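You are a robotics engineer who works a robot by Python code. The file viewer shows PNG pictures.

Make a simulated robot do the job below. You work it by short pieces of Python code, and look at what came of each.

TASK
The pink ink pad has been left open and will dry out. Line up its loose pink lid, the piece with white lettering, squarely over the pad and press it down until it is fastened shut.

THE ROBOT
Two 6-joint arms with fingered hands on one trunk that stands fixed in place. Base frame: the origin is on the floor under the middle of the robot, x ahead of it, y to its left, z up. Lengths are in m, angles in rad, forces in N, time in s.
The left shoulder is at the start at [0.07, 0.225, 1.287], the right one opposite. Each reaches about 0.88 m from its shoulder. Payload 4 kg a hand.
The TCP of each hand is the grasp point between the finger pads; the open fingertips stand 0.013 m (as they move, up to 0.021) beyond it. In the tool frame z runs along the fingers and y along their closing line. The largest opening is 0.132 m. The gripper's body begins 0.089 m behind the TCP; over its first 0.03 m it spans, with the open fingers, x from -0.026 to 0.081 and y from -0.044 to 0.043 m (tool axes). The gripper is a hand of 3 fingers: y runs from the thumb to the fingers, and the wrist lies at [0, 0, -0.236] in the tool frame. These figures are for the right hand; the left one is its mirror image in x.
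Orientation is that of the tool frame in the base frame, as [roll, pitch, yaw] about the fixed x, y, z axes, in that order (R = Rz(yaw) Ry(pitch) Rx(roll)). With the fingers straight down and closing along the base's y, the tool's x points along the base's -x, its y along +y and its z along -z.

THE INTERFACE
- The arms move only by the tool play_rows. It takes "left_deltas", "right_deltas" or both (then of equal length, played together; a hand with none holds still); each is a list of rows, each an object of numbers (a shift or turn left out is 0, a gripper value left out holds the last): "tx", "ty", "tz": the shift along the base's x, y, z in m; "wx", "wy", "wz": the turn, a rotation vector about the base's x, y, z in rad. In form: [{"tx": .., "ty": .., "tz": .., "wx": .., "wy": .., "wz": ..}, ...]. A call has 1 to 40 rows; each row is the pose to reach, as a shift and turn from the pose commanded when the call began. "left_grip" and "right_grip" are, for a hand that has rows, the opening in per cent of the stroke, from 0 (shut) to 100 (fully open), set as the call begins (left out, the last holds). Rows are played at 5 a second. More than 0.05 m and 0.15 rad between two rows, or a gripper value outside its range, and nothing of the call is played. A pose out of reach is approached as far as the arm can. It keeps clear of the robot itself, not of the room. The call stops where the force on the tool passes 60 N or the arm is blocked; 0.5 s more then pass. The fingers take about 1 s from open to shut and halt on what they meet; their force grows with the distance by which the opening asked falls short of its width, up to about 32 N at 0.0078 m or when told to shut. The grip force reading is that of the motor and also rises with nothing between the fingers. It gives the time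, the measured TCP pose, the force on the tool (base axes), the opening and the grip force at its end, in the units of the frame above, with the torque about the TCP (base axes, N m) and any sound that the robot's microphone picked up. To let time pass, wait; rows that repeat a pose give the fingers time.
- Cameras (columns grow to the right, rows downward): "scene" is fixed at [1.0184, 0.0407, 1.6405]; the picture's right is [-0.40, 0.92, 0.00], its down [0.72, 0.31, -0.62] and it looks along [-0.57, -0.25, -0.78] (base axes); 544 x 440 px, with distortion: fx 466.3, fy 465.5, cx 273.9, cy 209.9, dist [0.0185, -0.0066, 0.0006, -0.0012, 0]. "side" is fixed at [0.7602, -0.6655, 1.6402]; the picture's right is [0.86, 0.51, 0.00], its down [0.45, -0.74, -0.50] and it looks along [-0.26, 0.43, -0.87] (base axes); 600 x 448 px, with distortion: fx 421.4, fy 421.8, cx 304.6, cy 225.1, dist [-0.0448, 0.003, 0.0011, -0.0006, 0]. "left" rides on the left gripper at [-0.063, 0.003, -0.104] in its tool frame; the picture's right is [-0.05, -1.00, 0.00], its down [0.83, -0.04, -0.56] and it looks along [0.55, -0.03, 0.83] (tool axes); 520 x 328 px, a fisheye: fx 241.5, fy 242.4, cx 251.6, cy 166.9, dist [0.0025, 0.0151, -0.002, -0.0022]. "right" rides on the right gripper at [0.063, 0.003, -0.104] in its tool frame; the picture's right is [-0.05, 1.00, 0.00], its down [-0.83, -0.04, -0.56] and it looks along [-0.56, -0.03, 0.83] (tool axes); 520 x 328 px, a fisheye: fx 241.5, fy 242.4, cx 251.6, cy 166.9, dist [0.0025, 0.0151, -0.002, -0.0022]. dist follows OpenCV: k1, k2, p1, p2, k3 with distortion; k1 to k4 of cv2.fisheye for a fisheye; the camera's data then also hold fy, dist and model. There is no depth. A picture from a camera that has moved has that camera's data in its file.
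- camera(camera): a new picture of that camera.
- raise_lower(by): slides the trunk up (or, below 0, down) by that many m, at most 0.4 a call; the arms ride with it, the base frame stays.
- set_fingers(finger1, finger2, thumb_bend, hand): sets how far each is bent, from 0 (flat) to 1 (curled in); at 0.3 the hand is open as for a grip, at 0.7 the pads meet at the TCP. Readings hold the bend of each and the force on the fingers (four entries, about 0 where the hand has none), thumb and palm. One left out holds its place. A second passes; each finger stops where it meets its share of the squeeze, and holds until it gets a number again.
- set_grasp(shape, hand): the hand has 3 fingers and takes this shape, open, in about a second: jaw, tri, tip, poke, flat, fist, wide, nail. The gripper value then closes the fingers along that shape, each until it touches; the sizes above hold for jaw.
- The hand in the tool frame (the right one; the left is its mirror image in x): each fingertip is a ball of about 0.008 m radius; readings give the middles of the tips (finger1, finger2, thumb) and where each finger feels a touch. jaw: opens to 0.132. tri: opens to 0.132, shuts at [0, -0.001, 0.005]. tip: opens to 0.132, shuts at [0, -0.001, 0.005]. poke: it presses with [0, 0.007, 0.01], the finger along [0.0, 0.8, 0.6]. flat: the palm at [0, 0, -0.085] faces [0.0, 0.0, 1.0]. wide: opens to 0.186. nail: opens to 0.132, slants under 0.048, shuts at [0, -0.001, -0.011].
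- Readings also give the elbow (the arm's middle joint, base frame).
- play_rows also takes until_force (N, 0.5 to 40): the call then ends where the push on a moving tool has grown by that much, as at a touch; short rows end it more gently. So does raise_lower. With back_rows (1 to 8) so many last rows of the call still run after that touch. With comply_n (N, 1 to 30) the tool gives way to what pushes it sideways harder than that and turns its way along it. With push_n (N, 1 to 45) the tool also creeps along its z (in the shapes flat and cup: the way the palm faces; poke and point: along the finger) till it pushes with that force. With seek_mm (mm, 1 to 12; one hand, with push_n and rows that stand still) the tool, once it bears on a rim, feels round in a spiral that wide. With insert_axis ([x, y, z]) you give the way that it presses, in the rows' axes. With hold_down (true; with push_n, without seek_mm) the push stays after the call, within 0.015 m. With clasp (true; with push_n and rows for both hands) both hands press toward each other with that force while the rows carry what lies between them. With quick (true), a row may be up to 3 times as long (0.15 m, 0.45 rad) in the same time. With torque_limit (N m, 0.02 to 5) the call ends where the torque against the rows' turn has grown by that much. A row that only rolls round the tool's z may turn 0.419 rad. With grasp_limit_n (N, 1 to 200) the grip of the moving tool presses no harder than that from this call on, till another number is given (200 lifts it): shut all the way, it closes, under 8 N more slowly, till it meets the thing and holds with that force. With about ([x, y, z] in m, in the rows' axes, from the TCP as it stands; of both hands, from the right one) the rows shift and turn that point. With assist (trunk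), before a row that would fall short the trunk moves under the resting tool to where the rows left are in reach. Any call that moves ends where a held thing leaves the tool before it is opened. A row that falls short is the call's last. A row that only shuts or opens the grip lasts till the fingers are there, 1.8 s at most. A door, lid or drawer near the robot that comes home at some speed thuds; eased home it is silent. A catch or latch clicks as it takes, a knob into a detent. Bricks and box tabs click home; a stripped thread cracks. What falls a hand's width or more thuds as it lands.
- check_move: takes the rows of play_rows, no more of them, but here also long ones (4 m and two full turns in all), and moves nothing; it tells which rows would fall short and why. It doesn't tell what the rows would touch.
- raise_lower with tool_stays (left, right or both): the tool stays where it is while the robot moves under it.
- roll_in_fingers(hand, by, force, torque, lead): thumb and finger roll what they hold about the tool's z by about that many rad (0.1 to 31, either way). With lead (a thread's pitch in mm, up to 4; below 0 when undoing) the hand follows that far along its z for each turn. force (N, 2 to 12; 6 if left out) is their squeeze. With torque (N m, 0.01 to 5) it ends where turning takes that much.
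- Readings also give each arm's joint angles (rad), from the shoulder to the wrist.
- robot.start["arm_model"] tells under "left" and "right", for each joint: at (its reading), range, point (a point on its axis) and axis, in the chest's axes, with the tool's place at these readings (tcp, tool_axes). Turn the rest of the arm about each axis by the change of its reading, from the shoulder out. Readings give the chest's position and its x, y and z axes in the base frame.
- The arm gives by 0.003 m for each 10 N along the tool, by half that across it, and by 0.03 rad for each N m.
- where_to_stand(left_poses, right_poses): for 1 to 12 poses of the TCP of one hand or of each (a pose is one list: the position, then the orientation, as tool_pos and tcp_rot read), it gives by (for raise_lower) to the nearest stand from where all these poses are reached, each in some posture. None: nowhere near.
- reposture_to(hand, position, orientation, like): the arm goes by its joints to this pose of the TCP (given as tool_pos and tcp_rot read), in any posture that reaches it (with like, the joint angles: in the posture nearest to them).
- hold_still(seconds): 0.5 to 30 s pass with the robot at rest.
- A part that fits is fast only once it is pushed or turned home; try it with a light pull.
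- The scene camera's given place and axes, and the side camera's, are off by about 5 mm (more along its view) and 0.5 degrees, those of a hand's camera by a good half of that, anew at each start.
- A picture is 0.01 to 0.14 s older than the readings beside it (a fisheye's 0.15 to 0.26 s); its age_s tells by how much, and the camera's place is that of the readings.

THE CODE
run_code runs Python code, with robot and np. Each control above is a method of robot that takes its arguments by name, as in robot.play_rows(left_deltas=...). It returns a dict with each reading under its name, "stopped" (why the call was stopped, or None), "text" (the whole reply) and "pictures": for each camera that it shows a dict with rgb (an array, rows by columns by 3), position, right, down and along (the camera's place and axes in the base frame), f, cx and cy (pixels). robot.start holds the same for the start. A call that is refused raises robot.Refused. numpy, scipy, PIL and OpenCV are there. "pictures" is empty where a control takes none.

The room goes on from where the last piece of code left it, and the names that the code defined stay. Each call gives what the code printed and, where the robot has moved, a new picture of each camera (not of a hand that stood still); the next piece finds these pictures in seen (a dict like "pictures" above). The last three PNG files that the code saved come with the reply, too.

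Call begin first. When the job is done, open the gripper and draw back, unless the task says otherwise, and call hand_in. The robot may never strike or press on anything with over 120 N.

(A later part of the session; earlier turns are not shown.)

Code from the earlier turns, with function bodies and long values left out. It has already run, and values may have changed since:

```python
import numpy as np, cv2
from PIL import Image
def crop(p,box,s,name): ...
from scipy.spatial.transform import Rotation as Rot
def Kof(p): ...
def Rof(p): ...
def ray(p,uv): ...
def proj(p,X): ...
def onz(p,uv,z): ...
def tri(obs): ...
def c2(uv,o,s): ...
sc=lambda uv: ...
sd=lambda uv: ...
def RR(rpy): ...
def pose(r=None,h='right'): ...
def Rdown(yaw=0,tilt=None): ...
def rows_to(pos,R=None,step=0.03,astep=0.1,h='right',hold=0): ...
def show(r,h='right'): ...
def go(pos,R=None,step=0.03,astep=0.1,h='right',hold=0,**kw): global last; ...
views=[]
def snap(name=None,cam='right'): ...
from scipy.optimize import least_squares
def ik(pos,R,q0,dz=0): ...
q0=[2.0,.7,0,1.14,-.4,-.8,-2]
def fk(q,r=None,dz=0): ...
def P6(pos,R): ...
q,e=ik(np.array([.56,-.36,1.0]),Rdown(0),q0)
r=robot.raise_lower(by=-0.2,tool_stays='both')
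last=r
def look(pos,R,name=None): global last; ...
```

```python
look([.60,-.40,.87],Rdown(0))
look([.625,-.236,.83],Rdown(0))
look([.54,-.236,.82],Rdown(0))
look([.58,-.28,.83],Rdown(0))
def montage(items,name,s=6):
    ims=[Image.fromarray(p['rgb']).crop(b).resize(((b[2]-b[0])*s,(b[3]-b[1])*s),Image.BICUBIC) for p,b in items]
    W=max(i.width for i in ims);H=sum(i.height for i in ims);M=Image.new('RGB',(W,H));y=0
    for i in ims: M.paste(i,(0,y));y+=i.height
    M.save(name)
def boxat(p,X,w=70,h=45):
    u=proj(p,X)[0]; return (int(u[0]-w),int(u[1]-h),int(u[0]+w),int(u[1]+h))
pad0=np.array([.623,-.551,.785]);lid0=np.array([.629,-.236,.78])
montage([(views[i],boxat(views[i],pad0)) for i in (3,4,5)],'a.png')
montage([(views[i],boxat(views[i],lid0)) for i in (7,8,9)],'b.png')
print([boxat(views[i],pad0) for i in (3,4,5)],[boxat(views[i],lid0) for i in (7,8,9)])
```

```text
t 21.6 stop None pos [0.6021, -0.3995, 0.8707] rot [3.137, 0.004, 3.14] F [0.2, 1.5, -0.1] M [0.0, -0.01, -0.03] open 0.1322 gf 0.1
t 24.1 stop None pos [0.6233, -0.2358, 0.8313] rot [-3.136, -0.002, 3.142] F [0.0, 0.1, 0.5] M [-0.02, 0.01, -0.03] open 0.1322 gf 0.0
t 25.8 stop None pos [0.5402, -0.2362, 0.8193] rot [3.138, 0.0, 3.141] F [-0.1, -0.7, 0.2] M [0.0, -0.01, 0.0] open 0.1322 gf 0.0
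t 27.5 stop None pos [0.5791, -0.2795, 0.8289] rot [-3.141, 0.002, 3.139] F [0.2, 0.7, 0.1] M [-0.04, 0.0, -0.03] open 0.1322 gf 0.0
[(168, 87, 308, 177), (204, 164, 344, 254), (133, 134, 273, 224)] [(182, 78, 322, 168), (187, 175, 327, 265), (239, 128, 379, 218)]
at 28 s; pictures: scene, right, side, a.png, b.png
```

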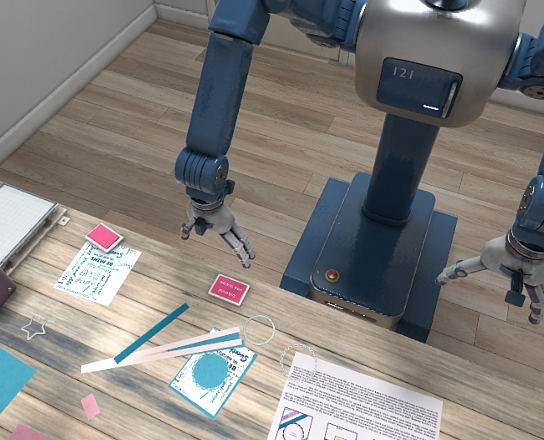

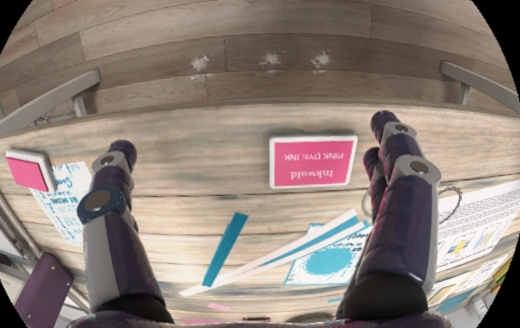

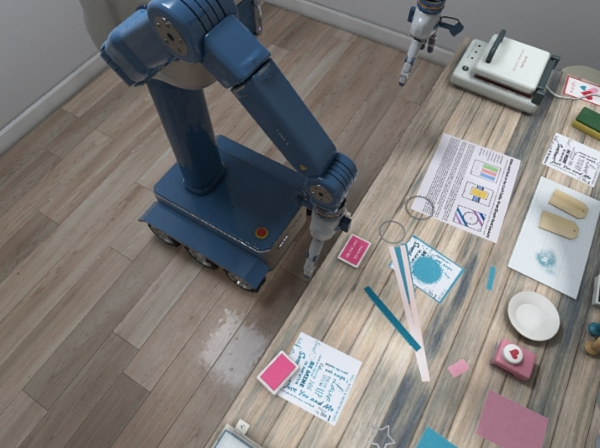

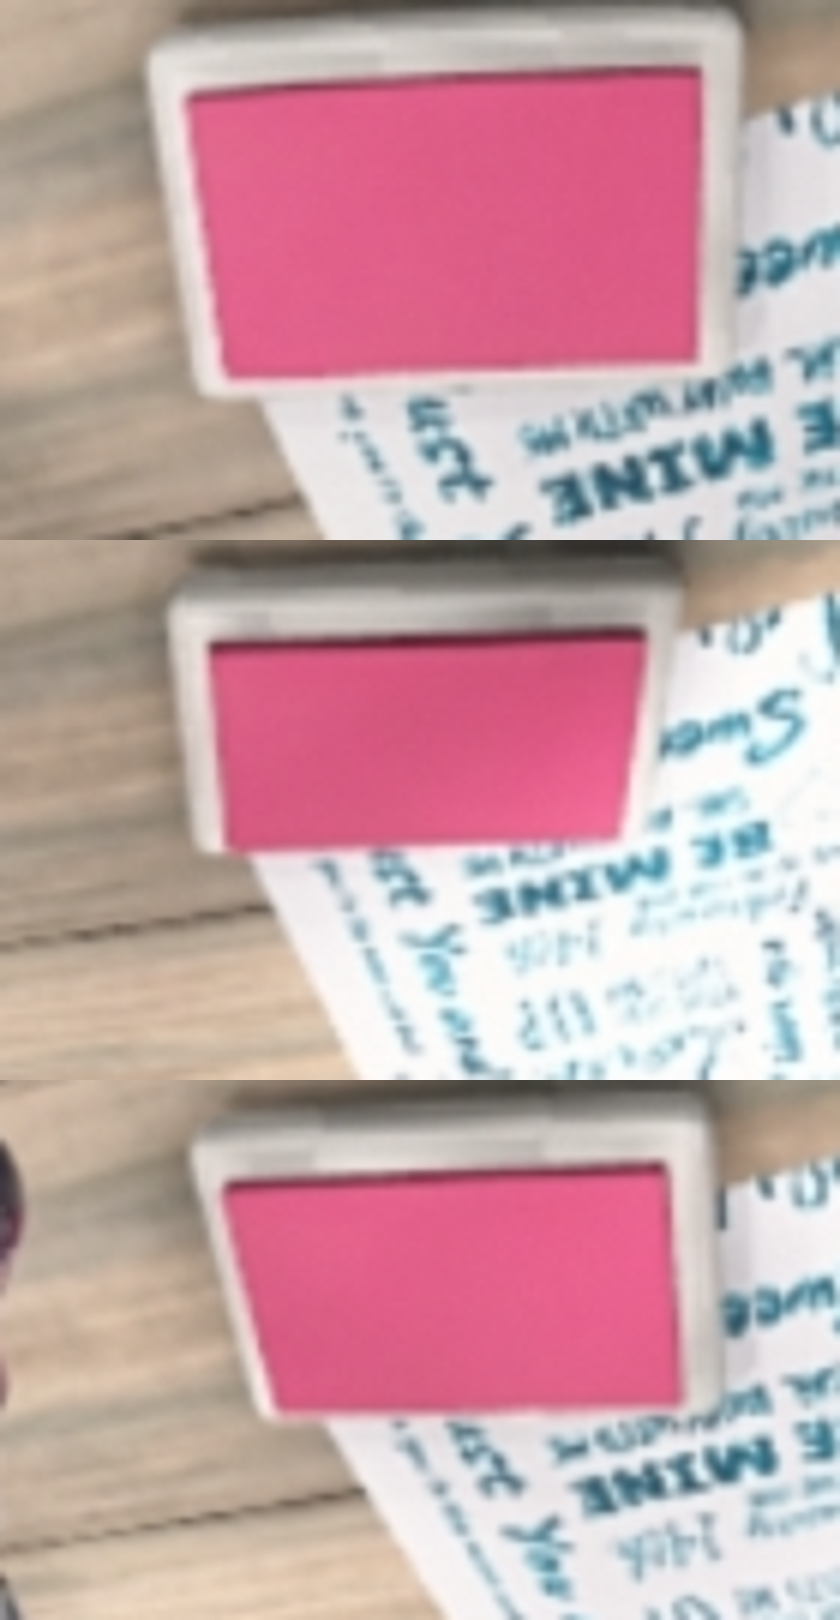

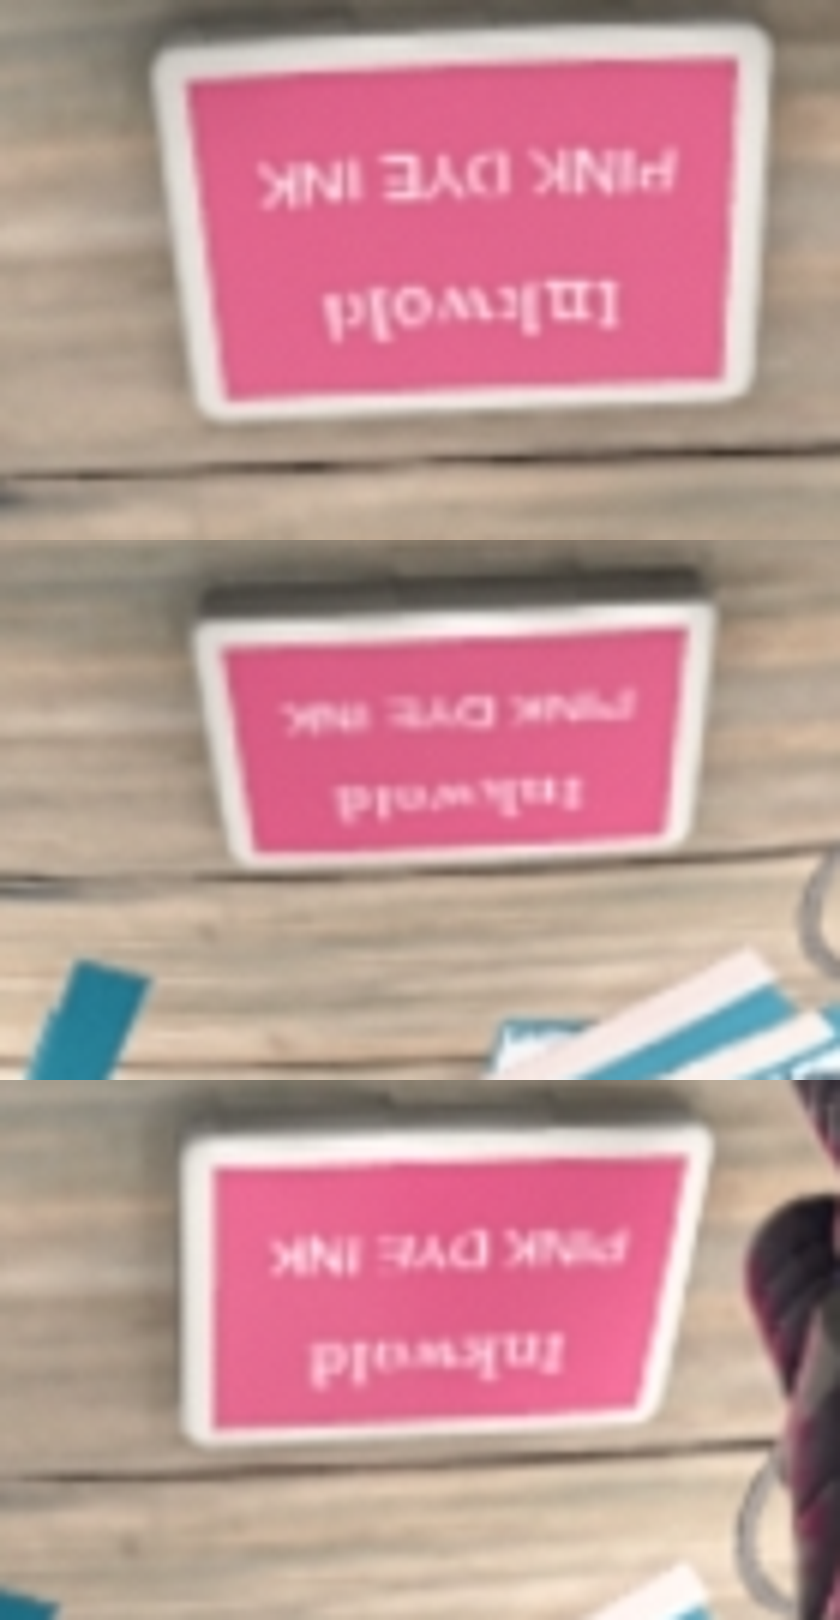

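```python
look([.625,-.236,.84],Rdown(-.8))
look([.625,-.236,.835],Rdown(-1.57))
look([.625,-.18,.83],Rdown(-1.57))
look([.66,-.236,.84],Rdown(-2.4))
montage([(views[i],boxat(views[i],lid0,70,60)) for i in (10,11,12,13)],'a.png',4)
look([.625,-.236,.86],Rdown(-1.0))
look([.60,-.26,.84],Rdown(.7))
look([.625,-.236,.86],Rdown(0))
print(len(views))
```

```text
t 30.2 stop None pos [0.6244, -0.2378, 0.8409] rot [3.141, -0.001, 2.342] F [0.4, 0.9, -0.4] M [0.04, -0.03, 0.04] open 0.1322 gf 0.1
t 32.8 stop None pos [0.6256, -0.2343, 0.8368] rot [-3.136, 0.001, 1.567] F [-0.4, 0.1, -0.2] M [0.0, 0.03, 0.02] open 0.1322 gf 0.0
t 34.3 stop None pos [0.6248, -0.1809, 0.8285] rot [3.139, -0.001, 1.579] F [-0.7, 0.1, -0.5] M [0.04, -0.01, 0.04] open 0.1322 gf 0.1
t 37.3 stop None pos [0.6594, -0.2361, 0.8412] rot [-3.136, 0.005, 0.736] F [0.3, 0.2, 0.3] M [0.01, 0.01, 0.0] open 0.1322 gf 0.1
t 41.3 stop None pos [0.6261, -0.2353, 0.8584] rot [3.136, -0.001, 2.145] F [0.7, -0.4, 0.6] M [-0.02, 0.0, 0.0] open 0.1322 gf 0.0
t 45.8 stop None pos [0.5999, -0.2596, 0.8403] rot [3.138, 0.0, -2.44] F [0.3, 0.3, 0.3] M [0.01, 0.02, 0.02] open 0.1322 gf 0.2
t 48.4 stop None pos [0.6252, -0.2357, 0.8596] rot [-3.139, -0.008, -3.138] F [-0.6, -0.8, 0.8] M [0.0, -0.01, 0.0] open 0.1322 gf 0.1
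17
at 49 s; pictures: scene, right, side, a.png
```

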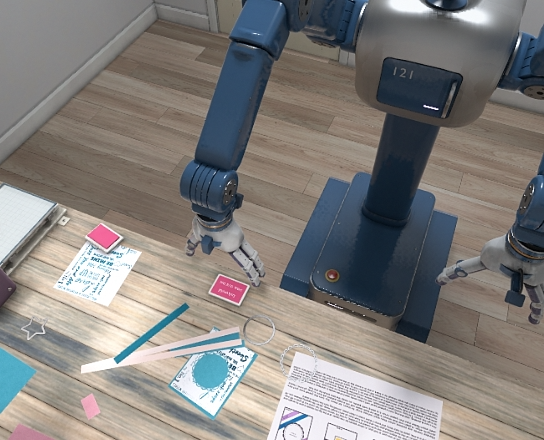

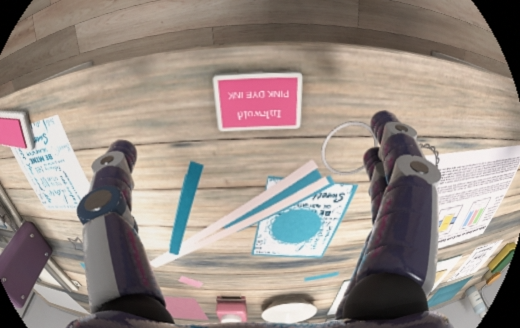

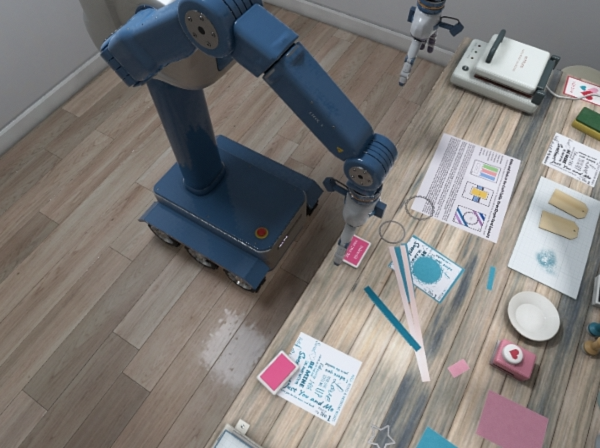

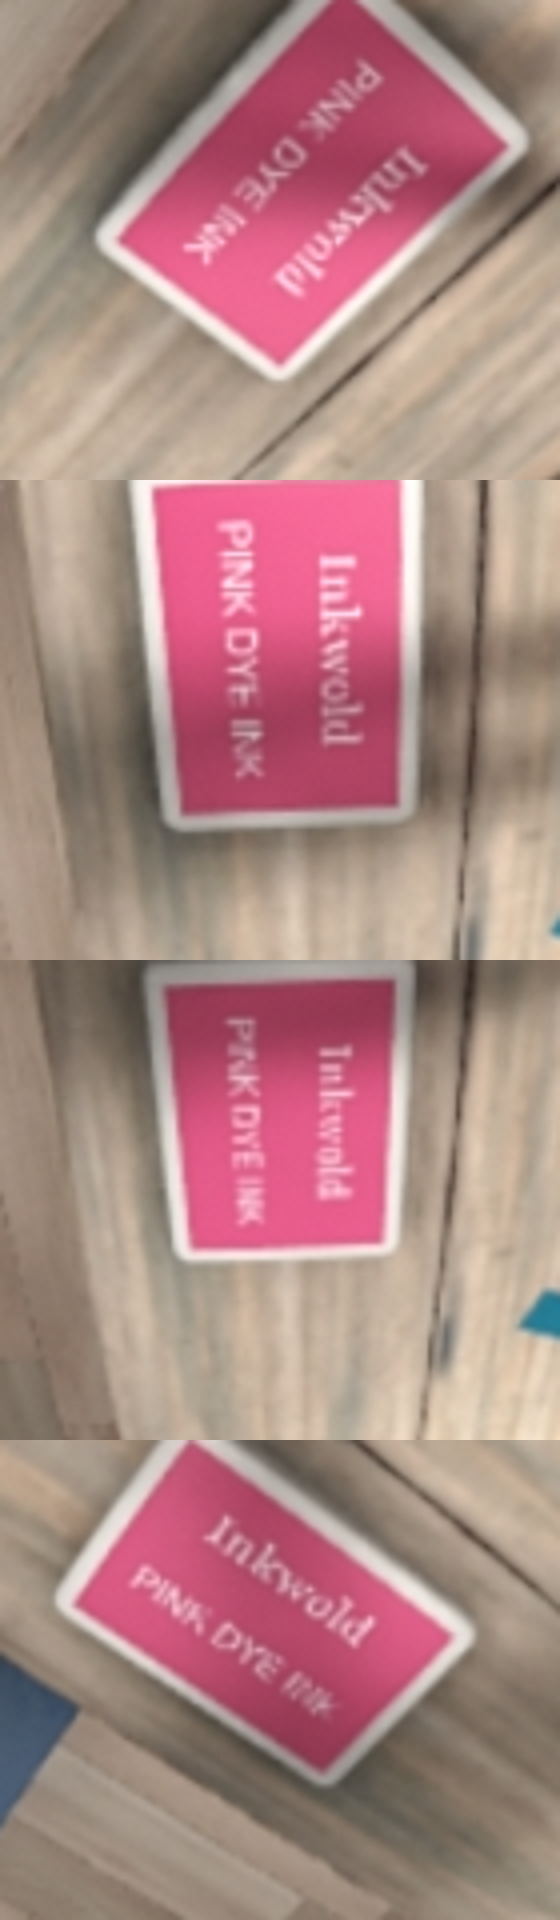

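```python
from scipy import ndimage as ndi
def contour(p,X,S=4):
    u=proj(p,X)[0]
    im=p['rgb'].astype(np.float32)
    f=(im[...,0]-im[...,1])/(im[...,0]+15)
    f=cv2.resize(f,None,fx=S,fy=S,interpolation=cv2.INTER_CUBIC)
    m=ndi.binary_fill_holes(f>0.30)
    lab,n=ndi.label(m); l=lab[int(u[1]*S),int(u[0]*S)]
    if l==0: return None
    c=max(cv2.findContours((lab==l).astype(np.uint8),cv2.RETR_EXTERNAL,cv2.CHAIN_APPROX_NONE)[0],key=len)[:,0,:].astype(float)
    return ((c+.5)/S-.5)[::6]
def corr(p,he):
    # he: shift (cam axes), rotvec (cam axes)
    q=dict(p);R=Rof(p); q['position']=p['position']+R@he[:3]; R2=R@Rot.from_rotvec(he[3:6]).as_matrix()
    q['right'],q['down'],q['along']=R2.T; return q
def rectres(p,c,r):
    x,y,z,yaw,w,l=r
    X=onz(p,c,z); d=X[:,:2]-[x,y]; cs,sn=np.cos(yaw),np.sin(yaw)
    a=d[:,0]*cs+d[:,1]*sn;b=-d[:,0]*sn+d[:,1]*cs
    return np.maximum(abs(a)-w/2,abs(b)-l/2)/np.linalg.norm(X-p['position'],axis=1)*241
LV=[1,6,7,8,9,10,11,12,13,14,15,16];PV=[0,1,2,3,4,5]
CL={i:contour(views[i],lid0) for i in LV};CP={i:contour(views[i],pad0) for i in PV}
CL={k:v for k,v in CL.items() if v is not None};CP={k:v for k,v in CP.items() if v is not None}
print({k:len(v) for k,v in CL.items()},{k:len(v) for k,v in CP.items()})
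def res(x):
    he=x[:6];out=[he[:3]/.003,he[3:]/.006]
    for i,c in CL.items(): out.append(rectres(corr(views[i],he),c,x[6:12])/np.sqrt(len(c))*5)
    for i,c in CP.items(): out.append(rectres(corr(views[i],he),c,x[12:18])/np.sqrt(len(c))*5)
    return np.concatenate(out)
s=least_squares(res,np.r_[np.zeros(6),lid0,0,.042,.065,pad0,-.2,.04,.062],x_scale=.01)
HE=s.x[:6];LID=s.x[6:12];PAD=s.x[12:]
print(HE,LID,PAD,sep='\n')
for i,c in CL.items(): print('L',i,np.sqrt(np.mean(rectres(corr(views[i],HE),c,LID)**2)).round(2),end='; ')
for i,c in CP.items(): print('P',i,np.sqrt(np.mean(rectres(corr(views[i],HE),c,PAD)**2)).round(2),end='; ')
```

```text
{1: 83, 6: 110, 7: 184, 8: 140, 9: 153, 10: 143, 11: 184, 12: 155, 13: 136, 14: 143, 15: 127, 16: 162} {0: 108, 1: 73, 2: 131, 3: 171, 4: 136, 5: 144}
[ 0.0013  0.0021  0.0009 -0.0079  0.0006  0.0049]
[ 0.6312 -0.2293  0.7705 -0.0055  0.0422  0.064 ]
[ 0.6269 -0.5485  0.773  -0.2148  0.0407  0.0624]
L 1 0.83; L 6 6.58; L 7 0.73; L 8 0.91; L 9 0.64; L 10 0.51; L 11 0.7; L 12 0.93; L 13 0.72; L 14 1.09; L 15 1.22; L 16 0.41; P 0 1.22; P 1 0.83; P 2 0.82; P 3 0.43; P 4 0.59; P 5 0.41;
at 49 s; pictures: none, as the robot has not moved
```

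```python
CL.pop(6,None)
ids=sorted(set(CL)|set(CP))
def res(x):
    he=x[:6];out=[he[:3]/.003,he[3:]/.006]
    pv={i:x[18+6*k:24+6*k] for k,i in enumerate(ids)}
    for i in ids: out+= [pv[i][:3]/.0005,pv[i][3:]/.002]
    for i,c in CL.items(): out.append(rectres(corr(views[i],he+pv[i]),c,x[6:12])/np.sqrt(len(c))*20)
    for i,c in CP.items(): out.append(rectres(corr(views[i],he+pv[i]),c,x[12:18])/np.sqrt(len(c))*20)
    return np.concatenate(out)
s=least_squares(res,np.r_[HE,LID,PAD,np.zeros(6*len(ids))],x_scale=.01,max_nfev=15)
HE=s.x[:6];LID=s.x[6:12];PAD=s.x[12:18];PVN={i:s.x[18+6*k:24+6*k] for k,i in enumerate(ids)}
print(HE,LID,PAD,sep='\n')
print(np.sqrt(np.diag(np.linalg.inv(s.jac.T@s.jac)))[:18])
for i in ids:
    print(i,PVN[i],[np.sqrt(np.mean(rectres(corr(views[i],HE+PVN[i]),C[i],r)**2)).round(2) for C,r in((CL,LID),(CP,PAD)) if i in C])
V=lambda i:corr(views[i],HE+PVN.get(i,0))
# table height from paper corner / strip
print(tri([(V(3),c2((713,180),(0,0),2)),(V(5),c2((634,270),(0,0),2)),(V(0),c2((646,276),(0,0),2))]))
print(tri([(V(3),c2((509,477),(0,0),2)),(V(4),c2((546,543),(0,0),2)),(V(5),c2((458,514),(0,0),2)),(V(0),c2((467,453),(0,0),2))]))
```

```text
[ 0.0011  0.0025  0.0018 -0.0052  0.0043 -0.0014]
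[ 0.6316 -0.2293  0.7706 -0.0016  0.0425  0.0641]
[ 0.6268 -0.5479  0.7726 -0.2073  0.0404  0.0622]
[0.0004 0.0017 0.0025 0.0016 0.0019 0.0019 0.0003 0.0003 0.0031 0.0023 0.0002 0.0002 0.0007 0.0004 0.0031 0.0026 0.0002 0.0002]
0 [-0.0003 -0.0007  0.0003  0.0034 -0.0013 -0.0001] [np.float64(0.17)]
1 [ 0.      0.0001 -0.001  -0.0012  0.0004 -0.0006] [np.float64(0.22), np.float64(0.23)]
2 [ 0.0006  0.0001 -0.0007 -0.0013  0.002   0.0004] [np.float64(0.22)]
3 [-0.0001 -0.0004 -0.0006  0.0002 -0.0003  0.0008] [np.float64(0.2)]
4 [ 0.0003  0.0008  0.0003  0.0025  0.001  -0.0007] [np.float64(0.3)]
5 [-0.0004 -0.0001  0.0011  0.0026 -0.0008  0.0004] [np.float64(0.2)]
7 [ 0.     -0.0001 -0.0005  0.0002  0.0001  0.0002] [np.float64(0.13)]
8 [-0.      0.0004 -0.0005 -0.0037  0.0003  0.0009] [np.float64(0.18)]
9 [-0.0001  0.0007 -0.0002 -0.0032 -0.0004  0.0003] [np.float64(0.18)]
10 [ 0.     -0.0001  0.0006 -0.0004  0.0002 -0.0013] [np.float64(0.14)]
11 [ 0.0001 -0.0006 -0.0001  0.0008  0.0006 -0.0003] [np.float64(0.16)]
12 [ 0.0004  0.0005  0.0006 -0.0017  0.0009  0.0005] [np.float64(0.16)]
13 [-0.0004 -0.0007  0.0005  0.0018 -0.0009 -0.0001] [np.float64(0.14)]
14 [-0.0004 -0.0003  0.0004  0.0005 -0.0016 -0.0006] [np.float64(0.12)]
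15 [ 0.0004 -0.0001  0.0001  0.0003  0.0007 -0.0001] [np.float64(0.11)]
16 [-0.0001  0.0005 -0.0002 -0.0016 -0.0003  0.0001] [np.float64(0.14)]
(array([ 0.6234, -0.4524,  0.7584]), [array([0.5, 0.3]), array([-0.2, -0.1]), array([-0.2, -0.2])])
(array([ 0.7722, -0.576 ,  0.7575]), [array([-1.2, -0. ]), array([0.2, 0.4]), array([1.1, 0.5]), array([-0.2, -0.6])])
at 49 s; pictures: none, as the robot has not moved
```

```python
def ortho(p,c,yaw,z,half=(.04,.05),s=10000):
    a=np.arange(-half[0],half[0],1/s);b=np.arange(-half[1],half[1],1/s)
    A,B=np.meshgrid(a,b,indexing='ij');cs,sn=np.cos(yaw),np.sin(yaw)
    X=np.stack([c[0]+A*cs-B*sn,c[1]+A*sn+B*cs,np.full_like(A,z)],-1)
    u=proj(p,X.reshape(-1,3)).reshape(*A.shape,2).astype(np.float32)
    im=cv2.remap(p['rgb'],u[...,0],u[...,1],cv2.INTER_CUBIC)
    return im
def ticks(im,half=(.04,.05),s=10000):
    im=im.copy();H,W=im.shape[:2]
    for k in np.arange(-50,51,5):
        y=int(round((k/1000+half[0])*s));x=int(round((k/1000+half[1])*s))
        if 0<=y<H: cv2.line(im,(W//2-8,y),(W//2+8,y),(0,0,255),1); cv2.putText(im,str(k),(W//2+10,y+4),0,.4,(0,0,255))
        if 0<=x<W: cv2.line(im,(x,H//2-8),(x,H//2+8),(0,0,255),1); cv2.putText(im,str(k),(x-8,H//2+22),0,.4,(0,0,255))
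    return im
Image.fromarray(np.vstack([np.hstack([ticks(ortho(V(i),LID,LID[3],LID[2],s=7000),s=7000) for i in ii]) for ii in ((7,8),(11,13))])).save('a.png')
Image.fromarray(np.vstack([np.hstack([ticks(ortho(V(i),PAD,PAD[3],PAD[2],s=7000),s=7000) for i in ii]) for ii in ((2,3),(4,5))])).save('b.png')
for i in (7,8,11,13,2,3,4,5): print(i,V(i)['position'])
```

```text
7 [ 0.5646 -0.2313  0.9349]
8 [ 0.4818 -0.2324  0.9237]
11 [ 0.6313 -0.1734  0.9399]
13 [ 0.7088 -0.1971  0.9443]
2 [ 0.5414 -0.5154  0.9928]
3 [ 0.5568 -0.5244  0.9386]
4 [ 0.4853 -0.5328  0.9328]
5 [ 0.524  -0.4837  0.9391]
at 49 s; pictures: a.png, b.png
```

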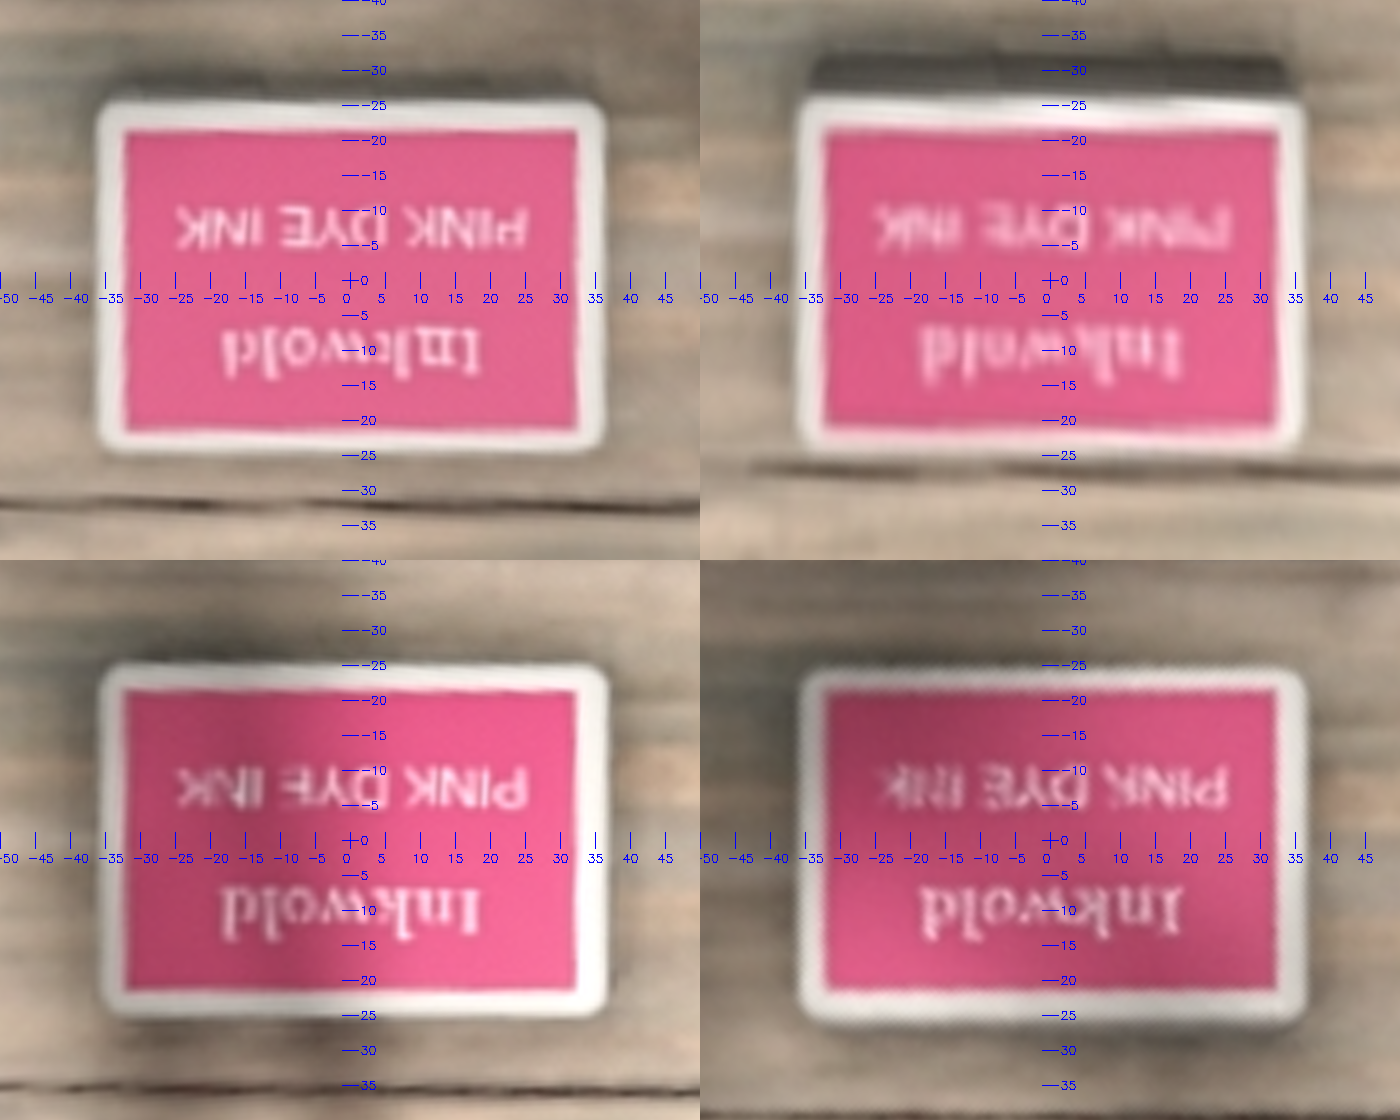

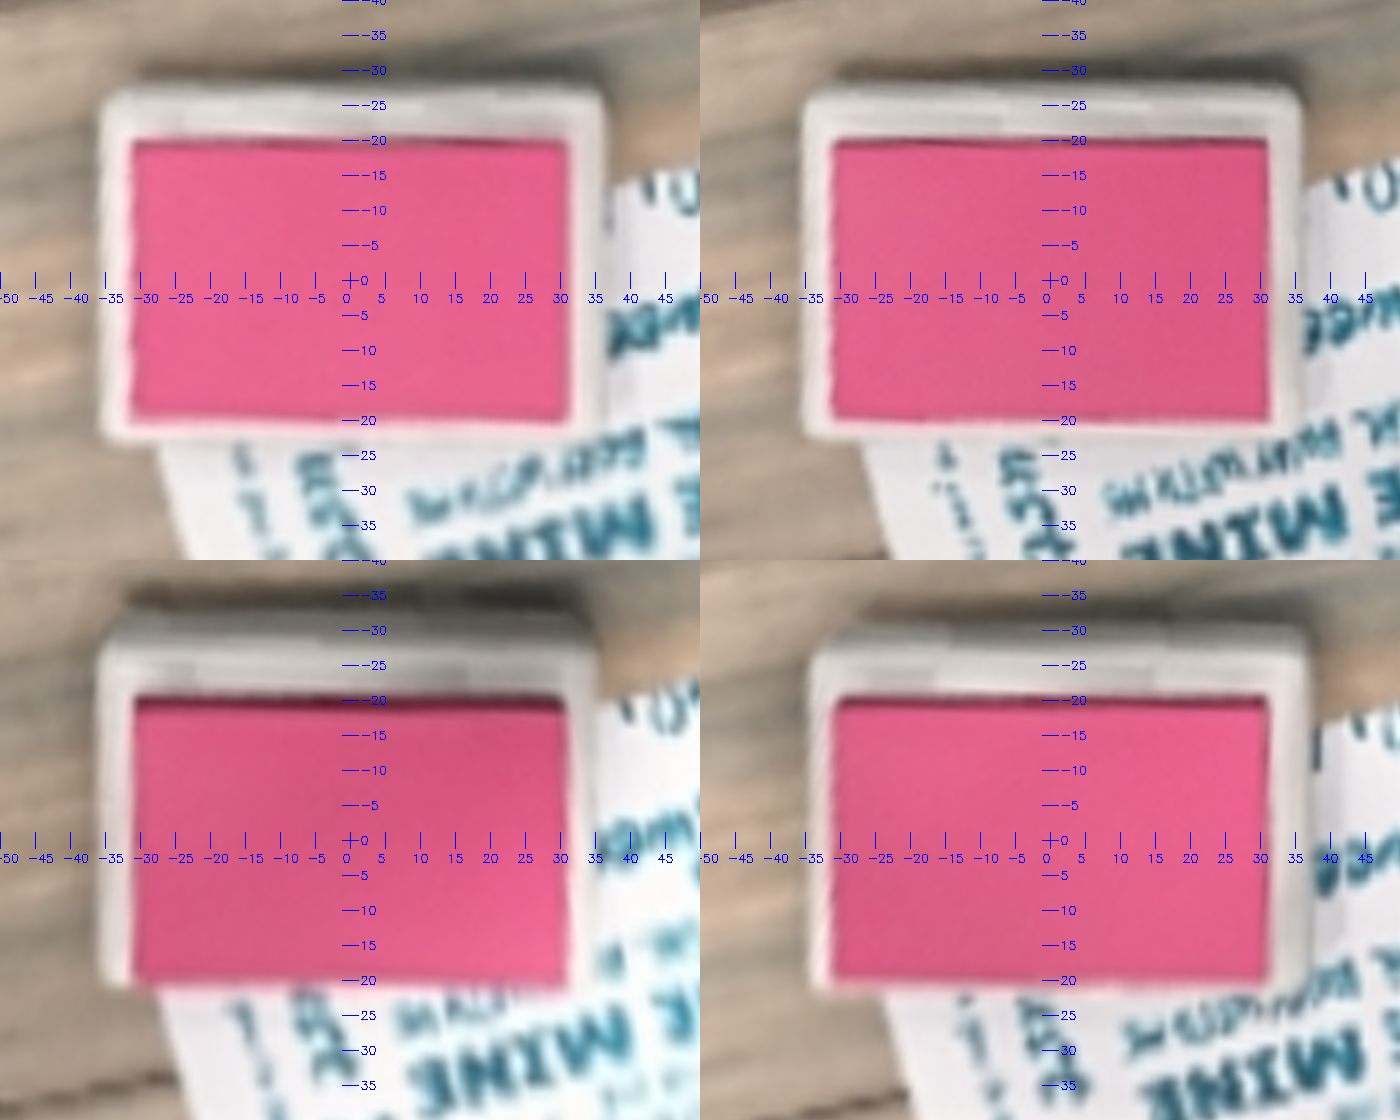

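```python
r=robot.raise_lower(by=-0.05,tool_stays='both'); last=r; show(r); show(r,'left')
for x in (.627,.632,.637,.642):
  for z in (.775,.81):
    print(x,z,robot.check_move(right_deltas=rows_to([x,-.548,z],Rdown(-.207)))['text'].split('\n')[0][:130])
for g in (64,54,37,64):
    r=go([.6316,-.229,.83],Rdown(0),hold=4,right_grip=g); print(g,r['right_fingertips'],r['right_bend'])
p=snap('a.png')
```

```text
t 50.4 stop None pos [0.6244, -0.2369, 0.8612] rot [-3.141, -0.006, 3.14] F [-0.2, 0.7, 0.5] M [-0.01, 0.01, -0.02] open 0.1322 gf 0.0
t 50.4 stop None pos [0.5464, 0.225, 0.9437] rot [3.141, -0.002, 3.141] F [0.3, 0.0, 0.7] M [0.05, -0.03, 0.0] open 0.1321 gf 0.0
0.627 0.775 every row is in reach
0.627 0.81 every row is in reach
0.632 0.775 right hand would fall short: row 11 (row 11: the arm is stretched; short by 0.006 m and 0.0 rad; no clear posture reaches the last
0.632 0.81 right hand would fall short: row 11 (row 11: the arm is stretched; short by 0.003 m and 0.0 rad; no clear posture reaches the last
0.637 0.775 right hand would fall short: row 11 (row 11: the arm is stretched; short by 0.014 m and 0.017 rad; no clear posture reaches the la
0.637 0.81 right hand would fall short: row 11 (row 11: the arm is stretched; short by 0.014 m and 0.017 rad; no clear posture reaches the la
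0.642 0.775 right hand would fall short: row 11 (row 11: the arm is stretched; short by 0.023 m and 0.017 rad; no clear posture reaches the la
0.642 0.81 right hand would fall short: row 11 (row 11: the arm is stretched; short by 0.022 m and 0.017 rad; no clear posture reaches the la
t 52.1 stop None pos [0.6325, -0.2292, 0.8288] rot [-3.137, 0.003, 3.138] F [0.3, 0.4, 0.2] M [0.01, -0.03, 0.0] open 0.0841 gf 0.1
64 [[0.0114, 0.0498, 0.0063], [-0.0127, 0.0491, 0.0056], [0.0006, -0.051, 0.0046]] [0.45, 0.45, 0.45]
t 53.3 stop None pos [0.6313, -0.229, 0.8318] rot [3.137, -0.001, -3.137] F [-0.3, -0.1, -0.2] M [0.0, -0.02, 0.02] open 0.0704 gf 0.1
54 [[0.0114, 0.0424, 0.006], [-0.0121, 0.0434, 0.0051], [0.0002, -0.0444, 0.0042]] [0.49, 0.49, 0.48]
t 54.5 stop None pos [0.6318, -0.2289, 0.8301] rot [-3.137, 0.0, 3.136] F [-0.4, 0.1, 0.5] M [0.01, -0.01, 0.0] open 0.0487 gf 0.0
37 [[0.0116, 0.0319, 0.0056], [-0.0115, 0.0318, 0.005], [0.0001, -0.0334, 0.0038]] [0.56, 0.56, 0.55]
t 55.6 stop None pos [0.6317, -0.2287, 0.8297] rot [3.137, -0.004, -3.137] F [-0.1, -0.2, -0.4] M [-0.04, -0.01, -0.01] open 0.0814 gf 0.1
64 [[0.0119, 0.0501, 0.0049], [-0.0118, 0.0498, 0.0054], [-0.0006, -0.0506, 0.0045]] [0.45, 0.45, 0.46]
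at 56 s; pictures: scene, right, side, a.png
```

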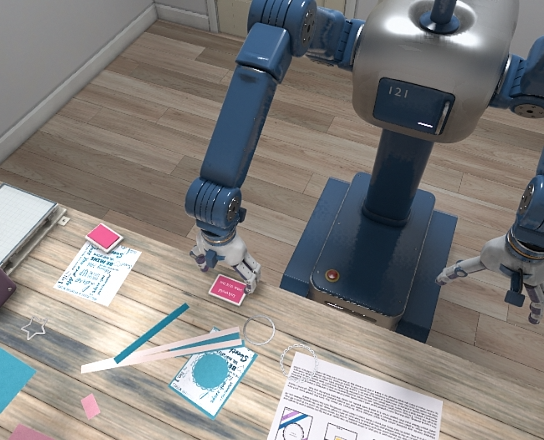

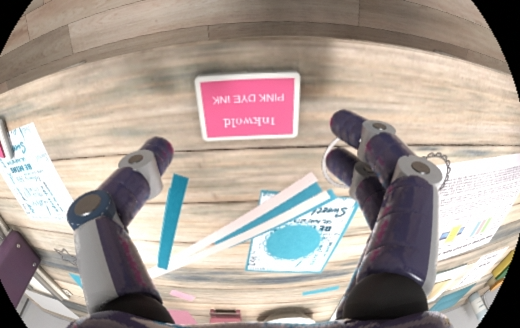

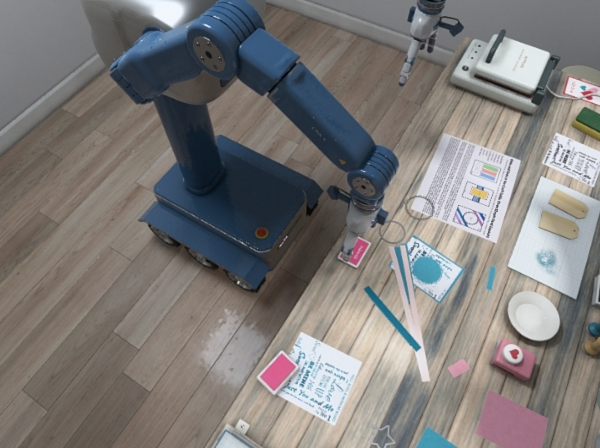

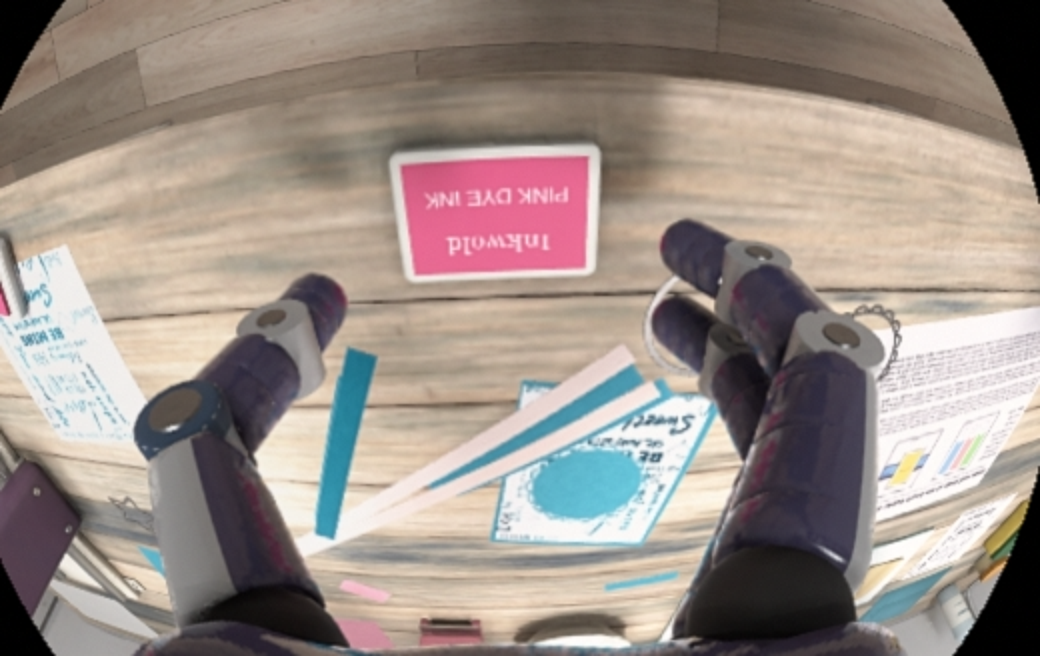

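```python
TILT=Rot.from_euler('y',-0.02)
Rg=TILT*Rdown(0)
go([.6266,-.2288,.80],Rg,hold=1)
go([.6266,-.2288,.784],Rg,hold=2)
p=snap('a.png')
r=go([.6266,-.2288,.764],Rg,step=.0007,until_force=2.5); print(r['text'])
r=robot.hold_still(seconds=.6); last=r; show(r); print(r['right_finger forces'],r['right_fingertips'])
p=snap('b.png')
```

```text
t 56.6 stop None pos [0.6265, -0.2291, 0.8] rot [3.141, 0.026, 3.138] F [0.3, -0.7, 0.1] M [0.03, 0.03, -0.03] open 0.0814 gf 0.0
t 57.5 stop None pos [0.6279, -0.2274, 0.7845] rot [-3.138, 0.016, -3.138] F [0.2, -0.5, 0.5] M [-0.02, 0.0, 0.01] open 0.0814 gf 0.2
t 61.4 stop stopped in row 17 (right hand): the force on the tool changed by as much as was asked; the commanded pose now lies on the row's line, as far along as the tool got pos [0.6254, -0.2295, 0.7746] rot [-3.139, 0.016, -3.138] F [-1.0, -0.5, 0.7] M [0.05, 0.03, 0.01] open 0.0833 gf 0.0
time: 61.4
left_tool_pos: [0.545, 0.2254, 0.9412]
left_tcp_rot: [3.141, -0.002, 3.141]
left_contact_force: [0.4, -0.7, 0.8]
left_moment: [0.04, 0.0, -0.01]
left_opening: 0.1321
left_gripper_force: 0.0
left_shape: jaw
left_bend: [0.3, 0.3, 0.3]
left_finger forces: [0.0, 0.0, 0.0, 0.0, 0.0, 0.0]
left_fingertips: [[-0.0118, 0.0737, 0.0046], [0.012, 0.0738, 0.0047], [0.0002, -0.0745, 0.0042]]
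left_joint angles: [2.709, 0.0, 0.0, 1.656, 0.0, -1.037, 1.569]
left_elbow: [0.2313, 0.2245, 1.3172]
right_tool_pos: [0.6254, -0.2295, 0.7746]
right_tcp_rot: [-3.139, 0.016, -3.138]
right_contact_force: [-1.0, -0.5, 0.7]
right_moment: [0.05, 0.03, 0.01]
right_opening: 0.0833
right_gripper_force: 0.0
right_shape: jaw
right_bend: [0.44, 0.45, 0.45]
right_finger forces: [0.9, 0.0, 0.0, 0.0, 0.0, 0.0]
right_fingertips: [[0.0119, 0.0501, 0.0049], [-0.0118, 0.0498, 0.0054], [-0.0006, -0.0506, 0.0045]]
right_touch: [[0.0154, 0.0539, 0.0139], -, -]
right_joint angles: [2.222, 0.009, 0.0, 1.375, -0.009, -0.812, -1.578]
right_elbow: [0.344, -0.229, 1.2117]
right joints allow a turn about the tool's z of: [4.538, -1.396]
trunk travel left (down, up): [-0.572, 0.268]
chest position: [0.0194, -0.0003, 1.0379]
chest axes: [[0.9998, 0.0, -0.019], [0.0, 1.0, 0.0], [0.019, 0.0, 0.9998]]
stopped in row 17 (right hand): the force on the tool changed by as much as was asked; the commanded pose now lies on the row's line, as far along as the tool got
t 62.0 stop None pos [0.6261, -0.2285, 0.775] rot [-3.139, 0.016, -3.138] F [0.8, -1.4, 2.0] M [0.12, 0.05, 0.01] open 0.0841 gf 0.1
[2.2, 0.0, 0.1, 0.0, 0.1, 0.0] [[0.0117, 0.0501, 0.006], [-0.0118, 0.0498, 0.0054], [-0.0006, -0.0506, 0.0045]]
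at 62 s; pictures: scene, right, side, a.png, b.png
```

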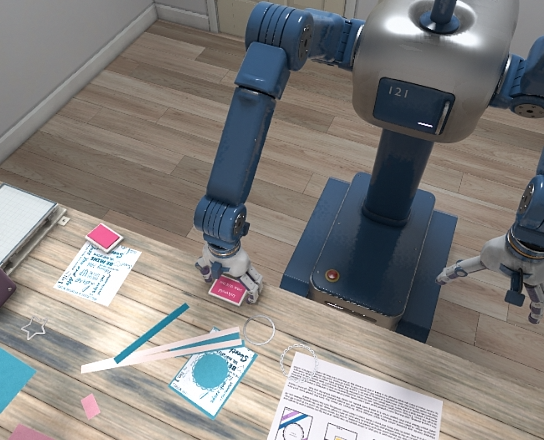

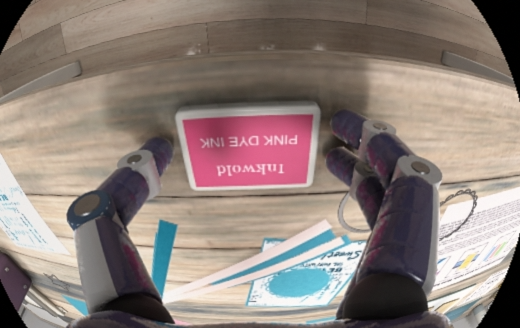

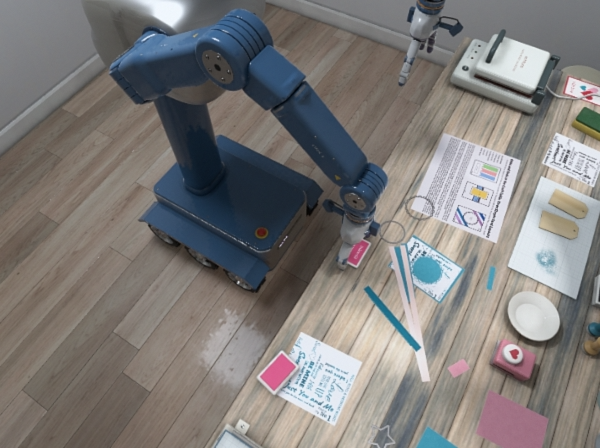

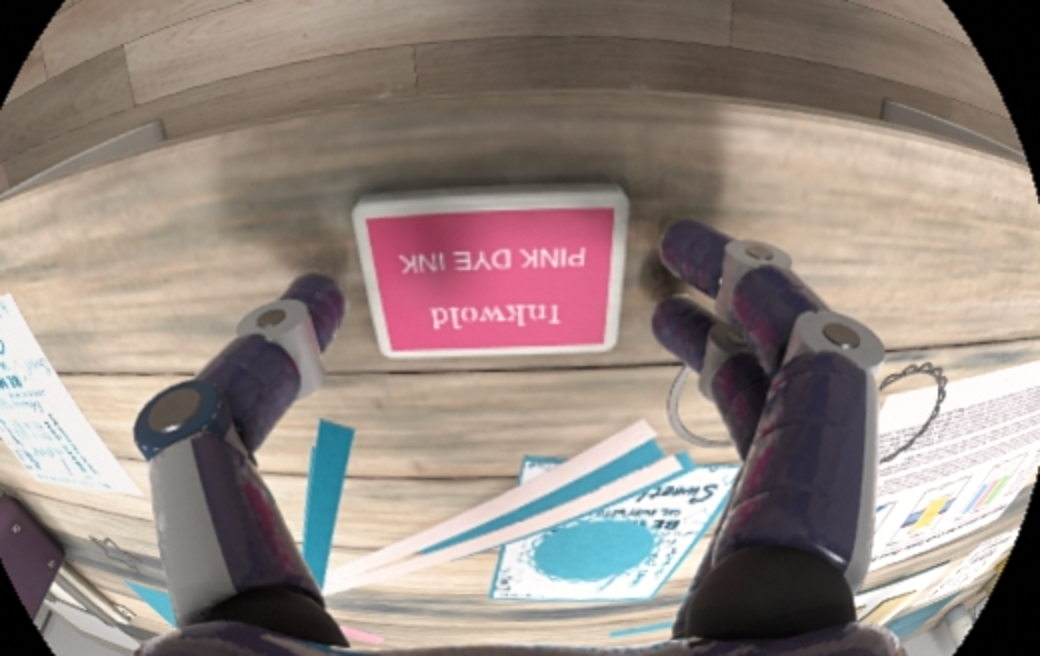

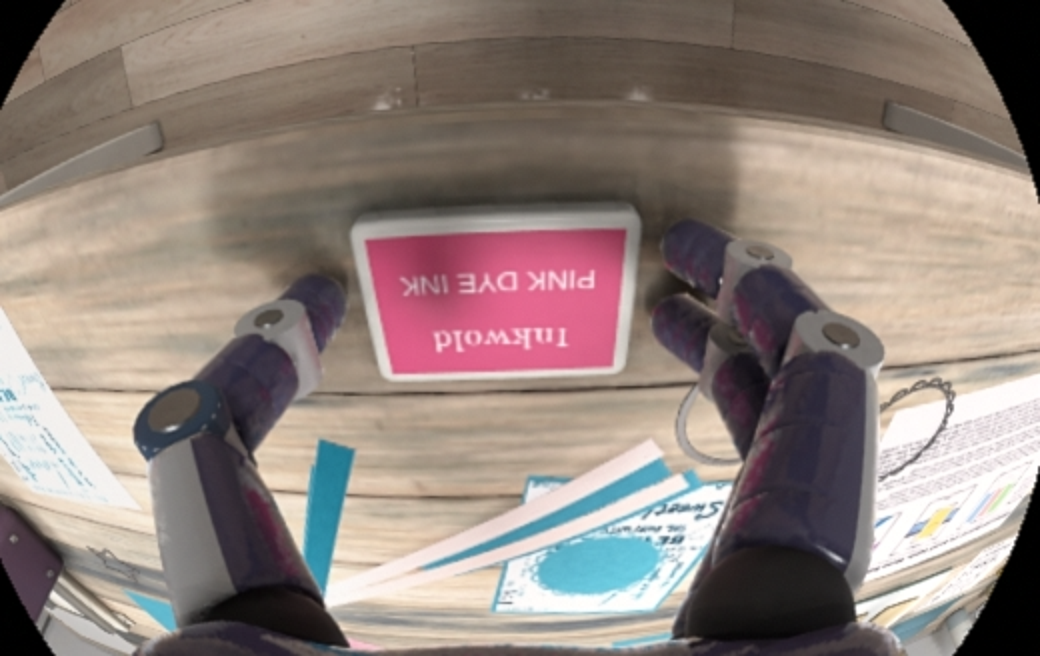

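```python
def rel(d=(0,0,0),w=(0,0,0),n=1,hold=0,**kw):
    global last
    v=np.r_[d,w]
    rows=[dict(zip(['tx','ty','tz','wx','wy','wz'],map(float,v*(i+1)/n))) for i in range(n)]
    r=robot.play_rows(right_deltas=rows+[rows[-1]]*hold,**kw); last=r; show(r); return r
def fing(r): print(r['right_finger forces'],r['right_fingertips'],r.get('right_touch'))
r=rel((0,0,.0005),(.008,0,0),hold=2); fing(r)
r=rel(hold=9,right_grip=0,grasp_limit_n=7); fing(r)
p=snap('a.png')
```

```text
t 62.8 stop None pos [0.6261, -0.2288, 0.7752] rot [3.139, 0.022, -3.137] F [-0.4, 0.3, -0.1] M [-0.01, 0.0, 0.0] open 0.0837 gf 0.0
[0.1, 0.0, 0.0, 0.0, 0.1, 0.0] [[0.0122, 0.0514, 0.0051], [-0.0118, 0.0498, 0.0054], [-0.0006, -0.0506, 0.0045]] None
t 65.3 stop None pos [0.626, -0.2289, 0.7757] rot [3.141, 0.022, -3.137] F [-0.2, -0.2, 1.1] M [-0.02, 0.03, -0.02] open 0.0696 gf 7.1
[3.3, 3.0, 0.0, 0.0, 6.5, 0.0] [[0.012, 0.0419, 0.005], [-0.0118, 0.042, 0.0051], [0.0004, -0.0459, 0.0046]] [[0.0114, 0.0366, 0.0061], [-0.0107, 0.0357, 0.0066], [0.0006, -0.0392, 0.0059]]
at 65 s; pictures: scene, right, side, a.png
```

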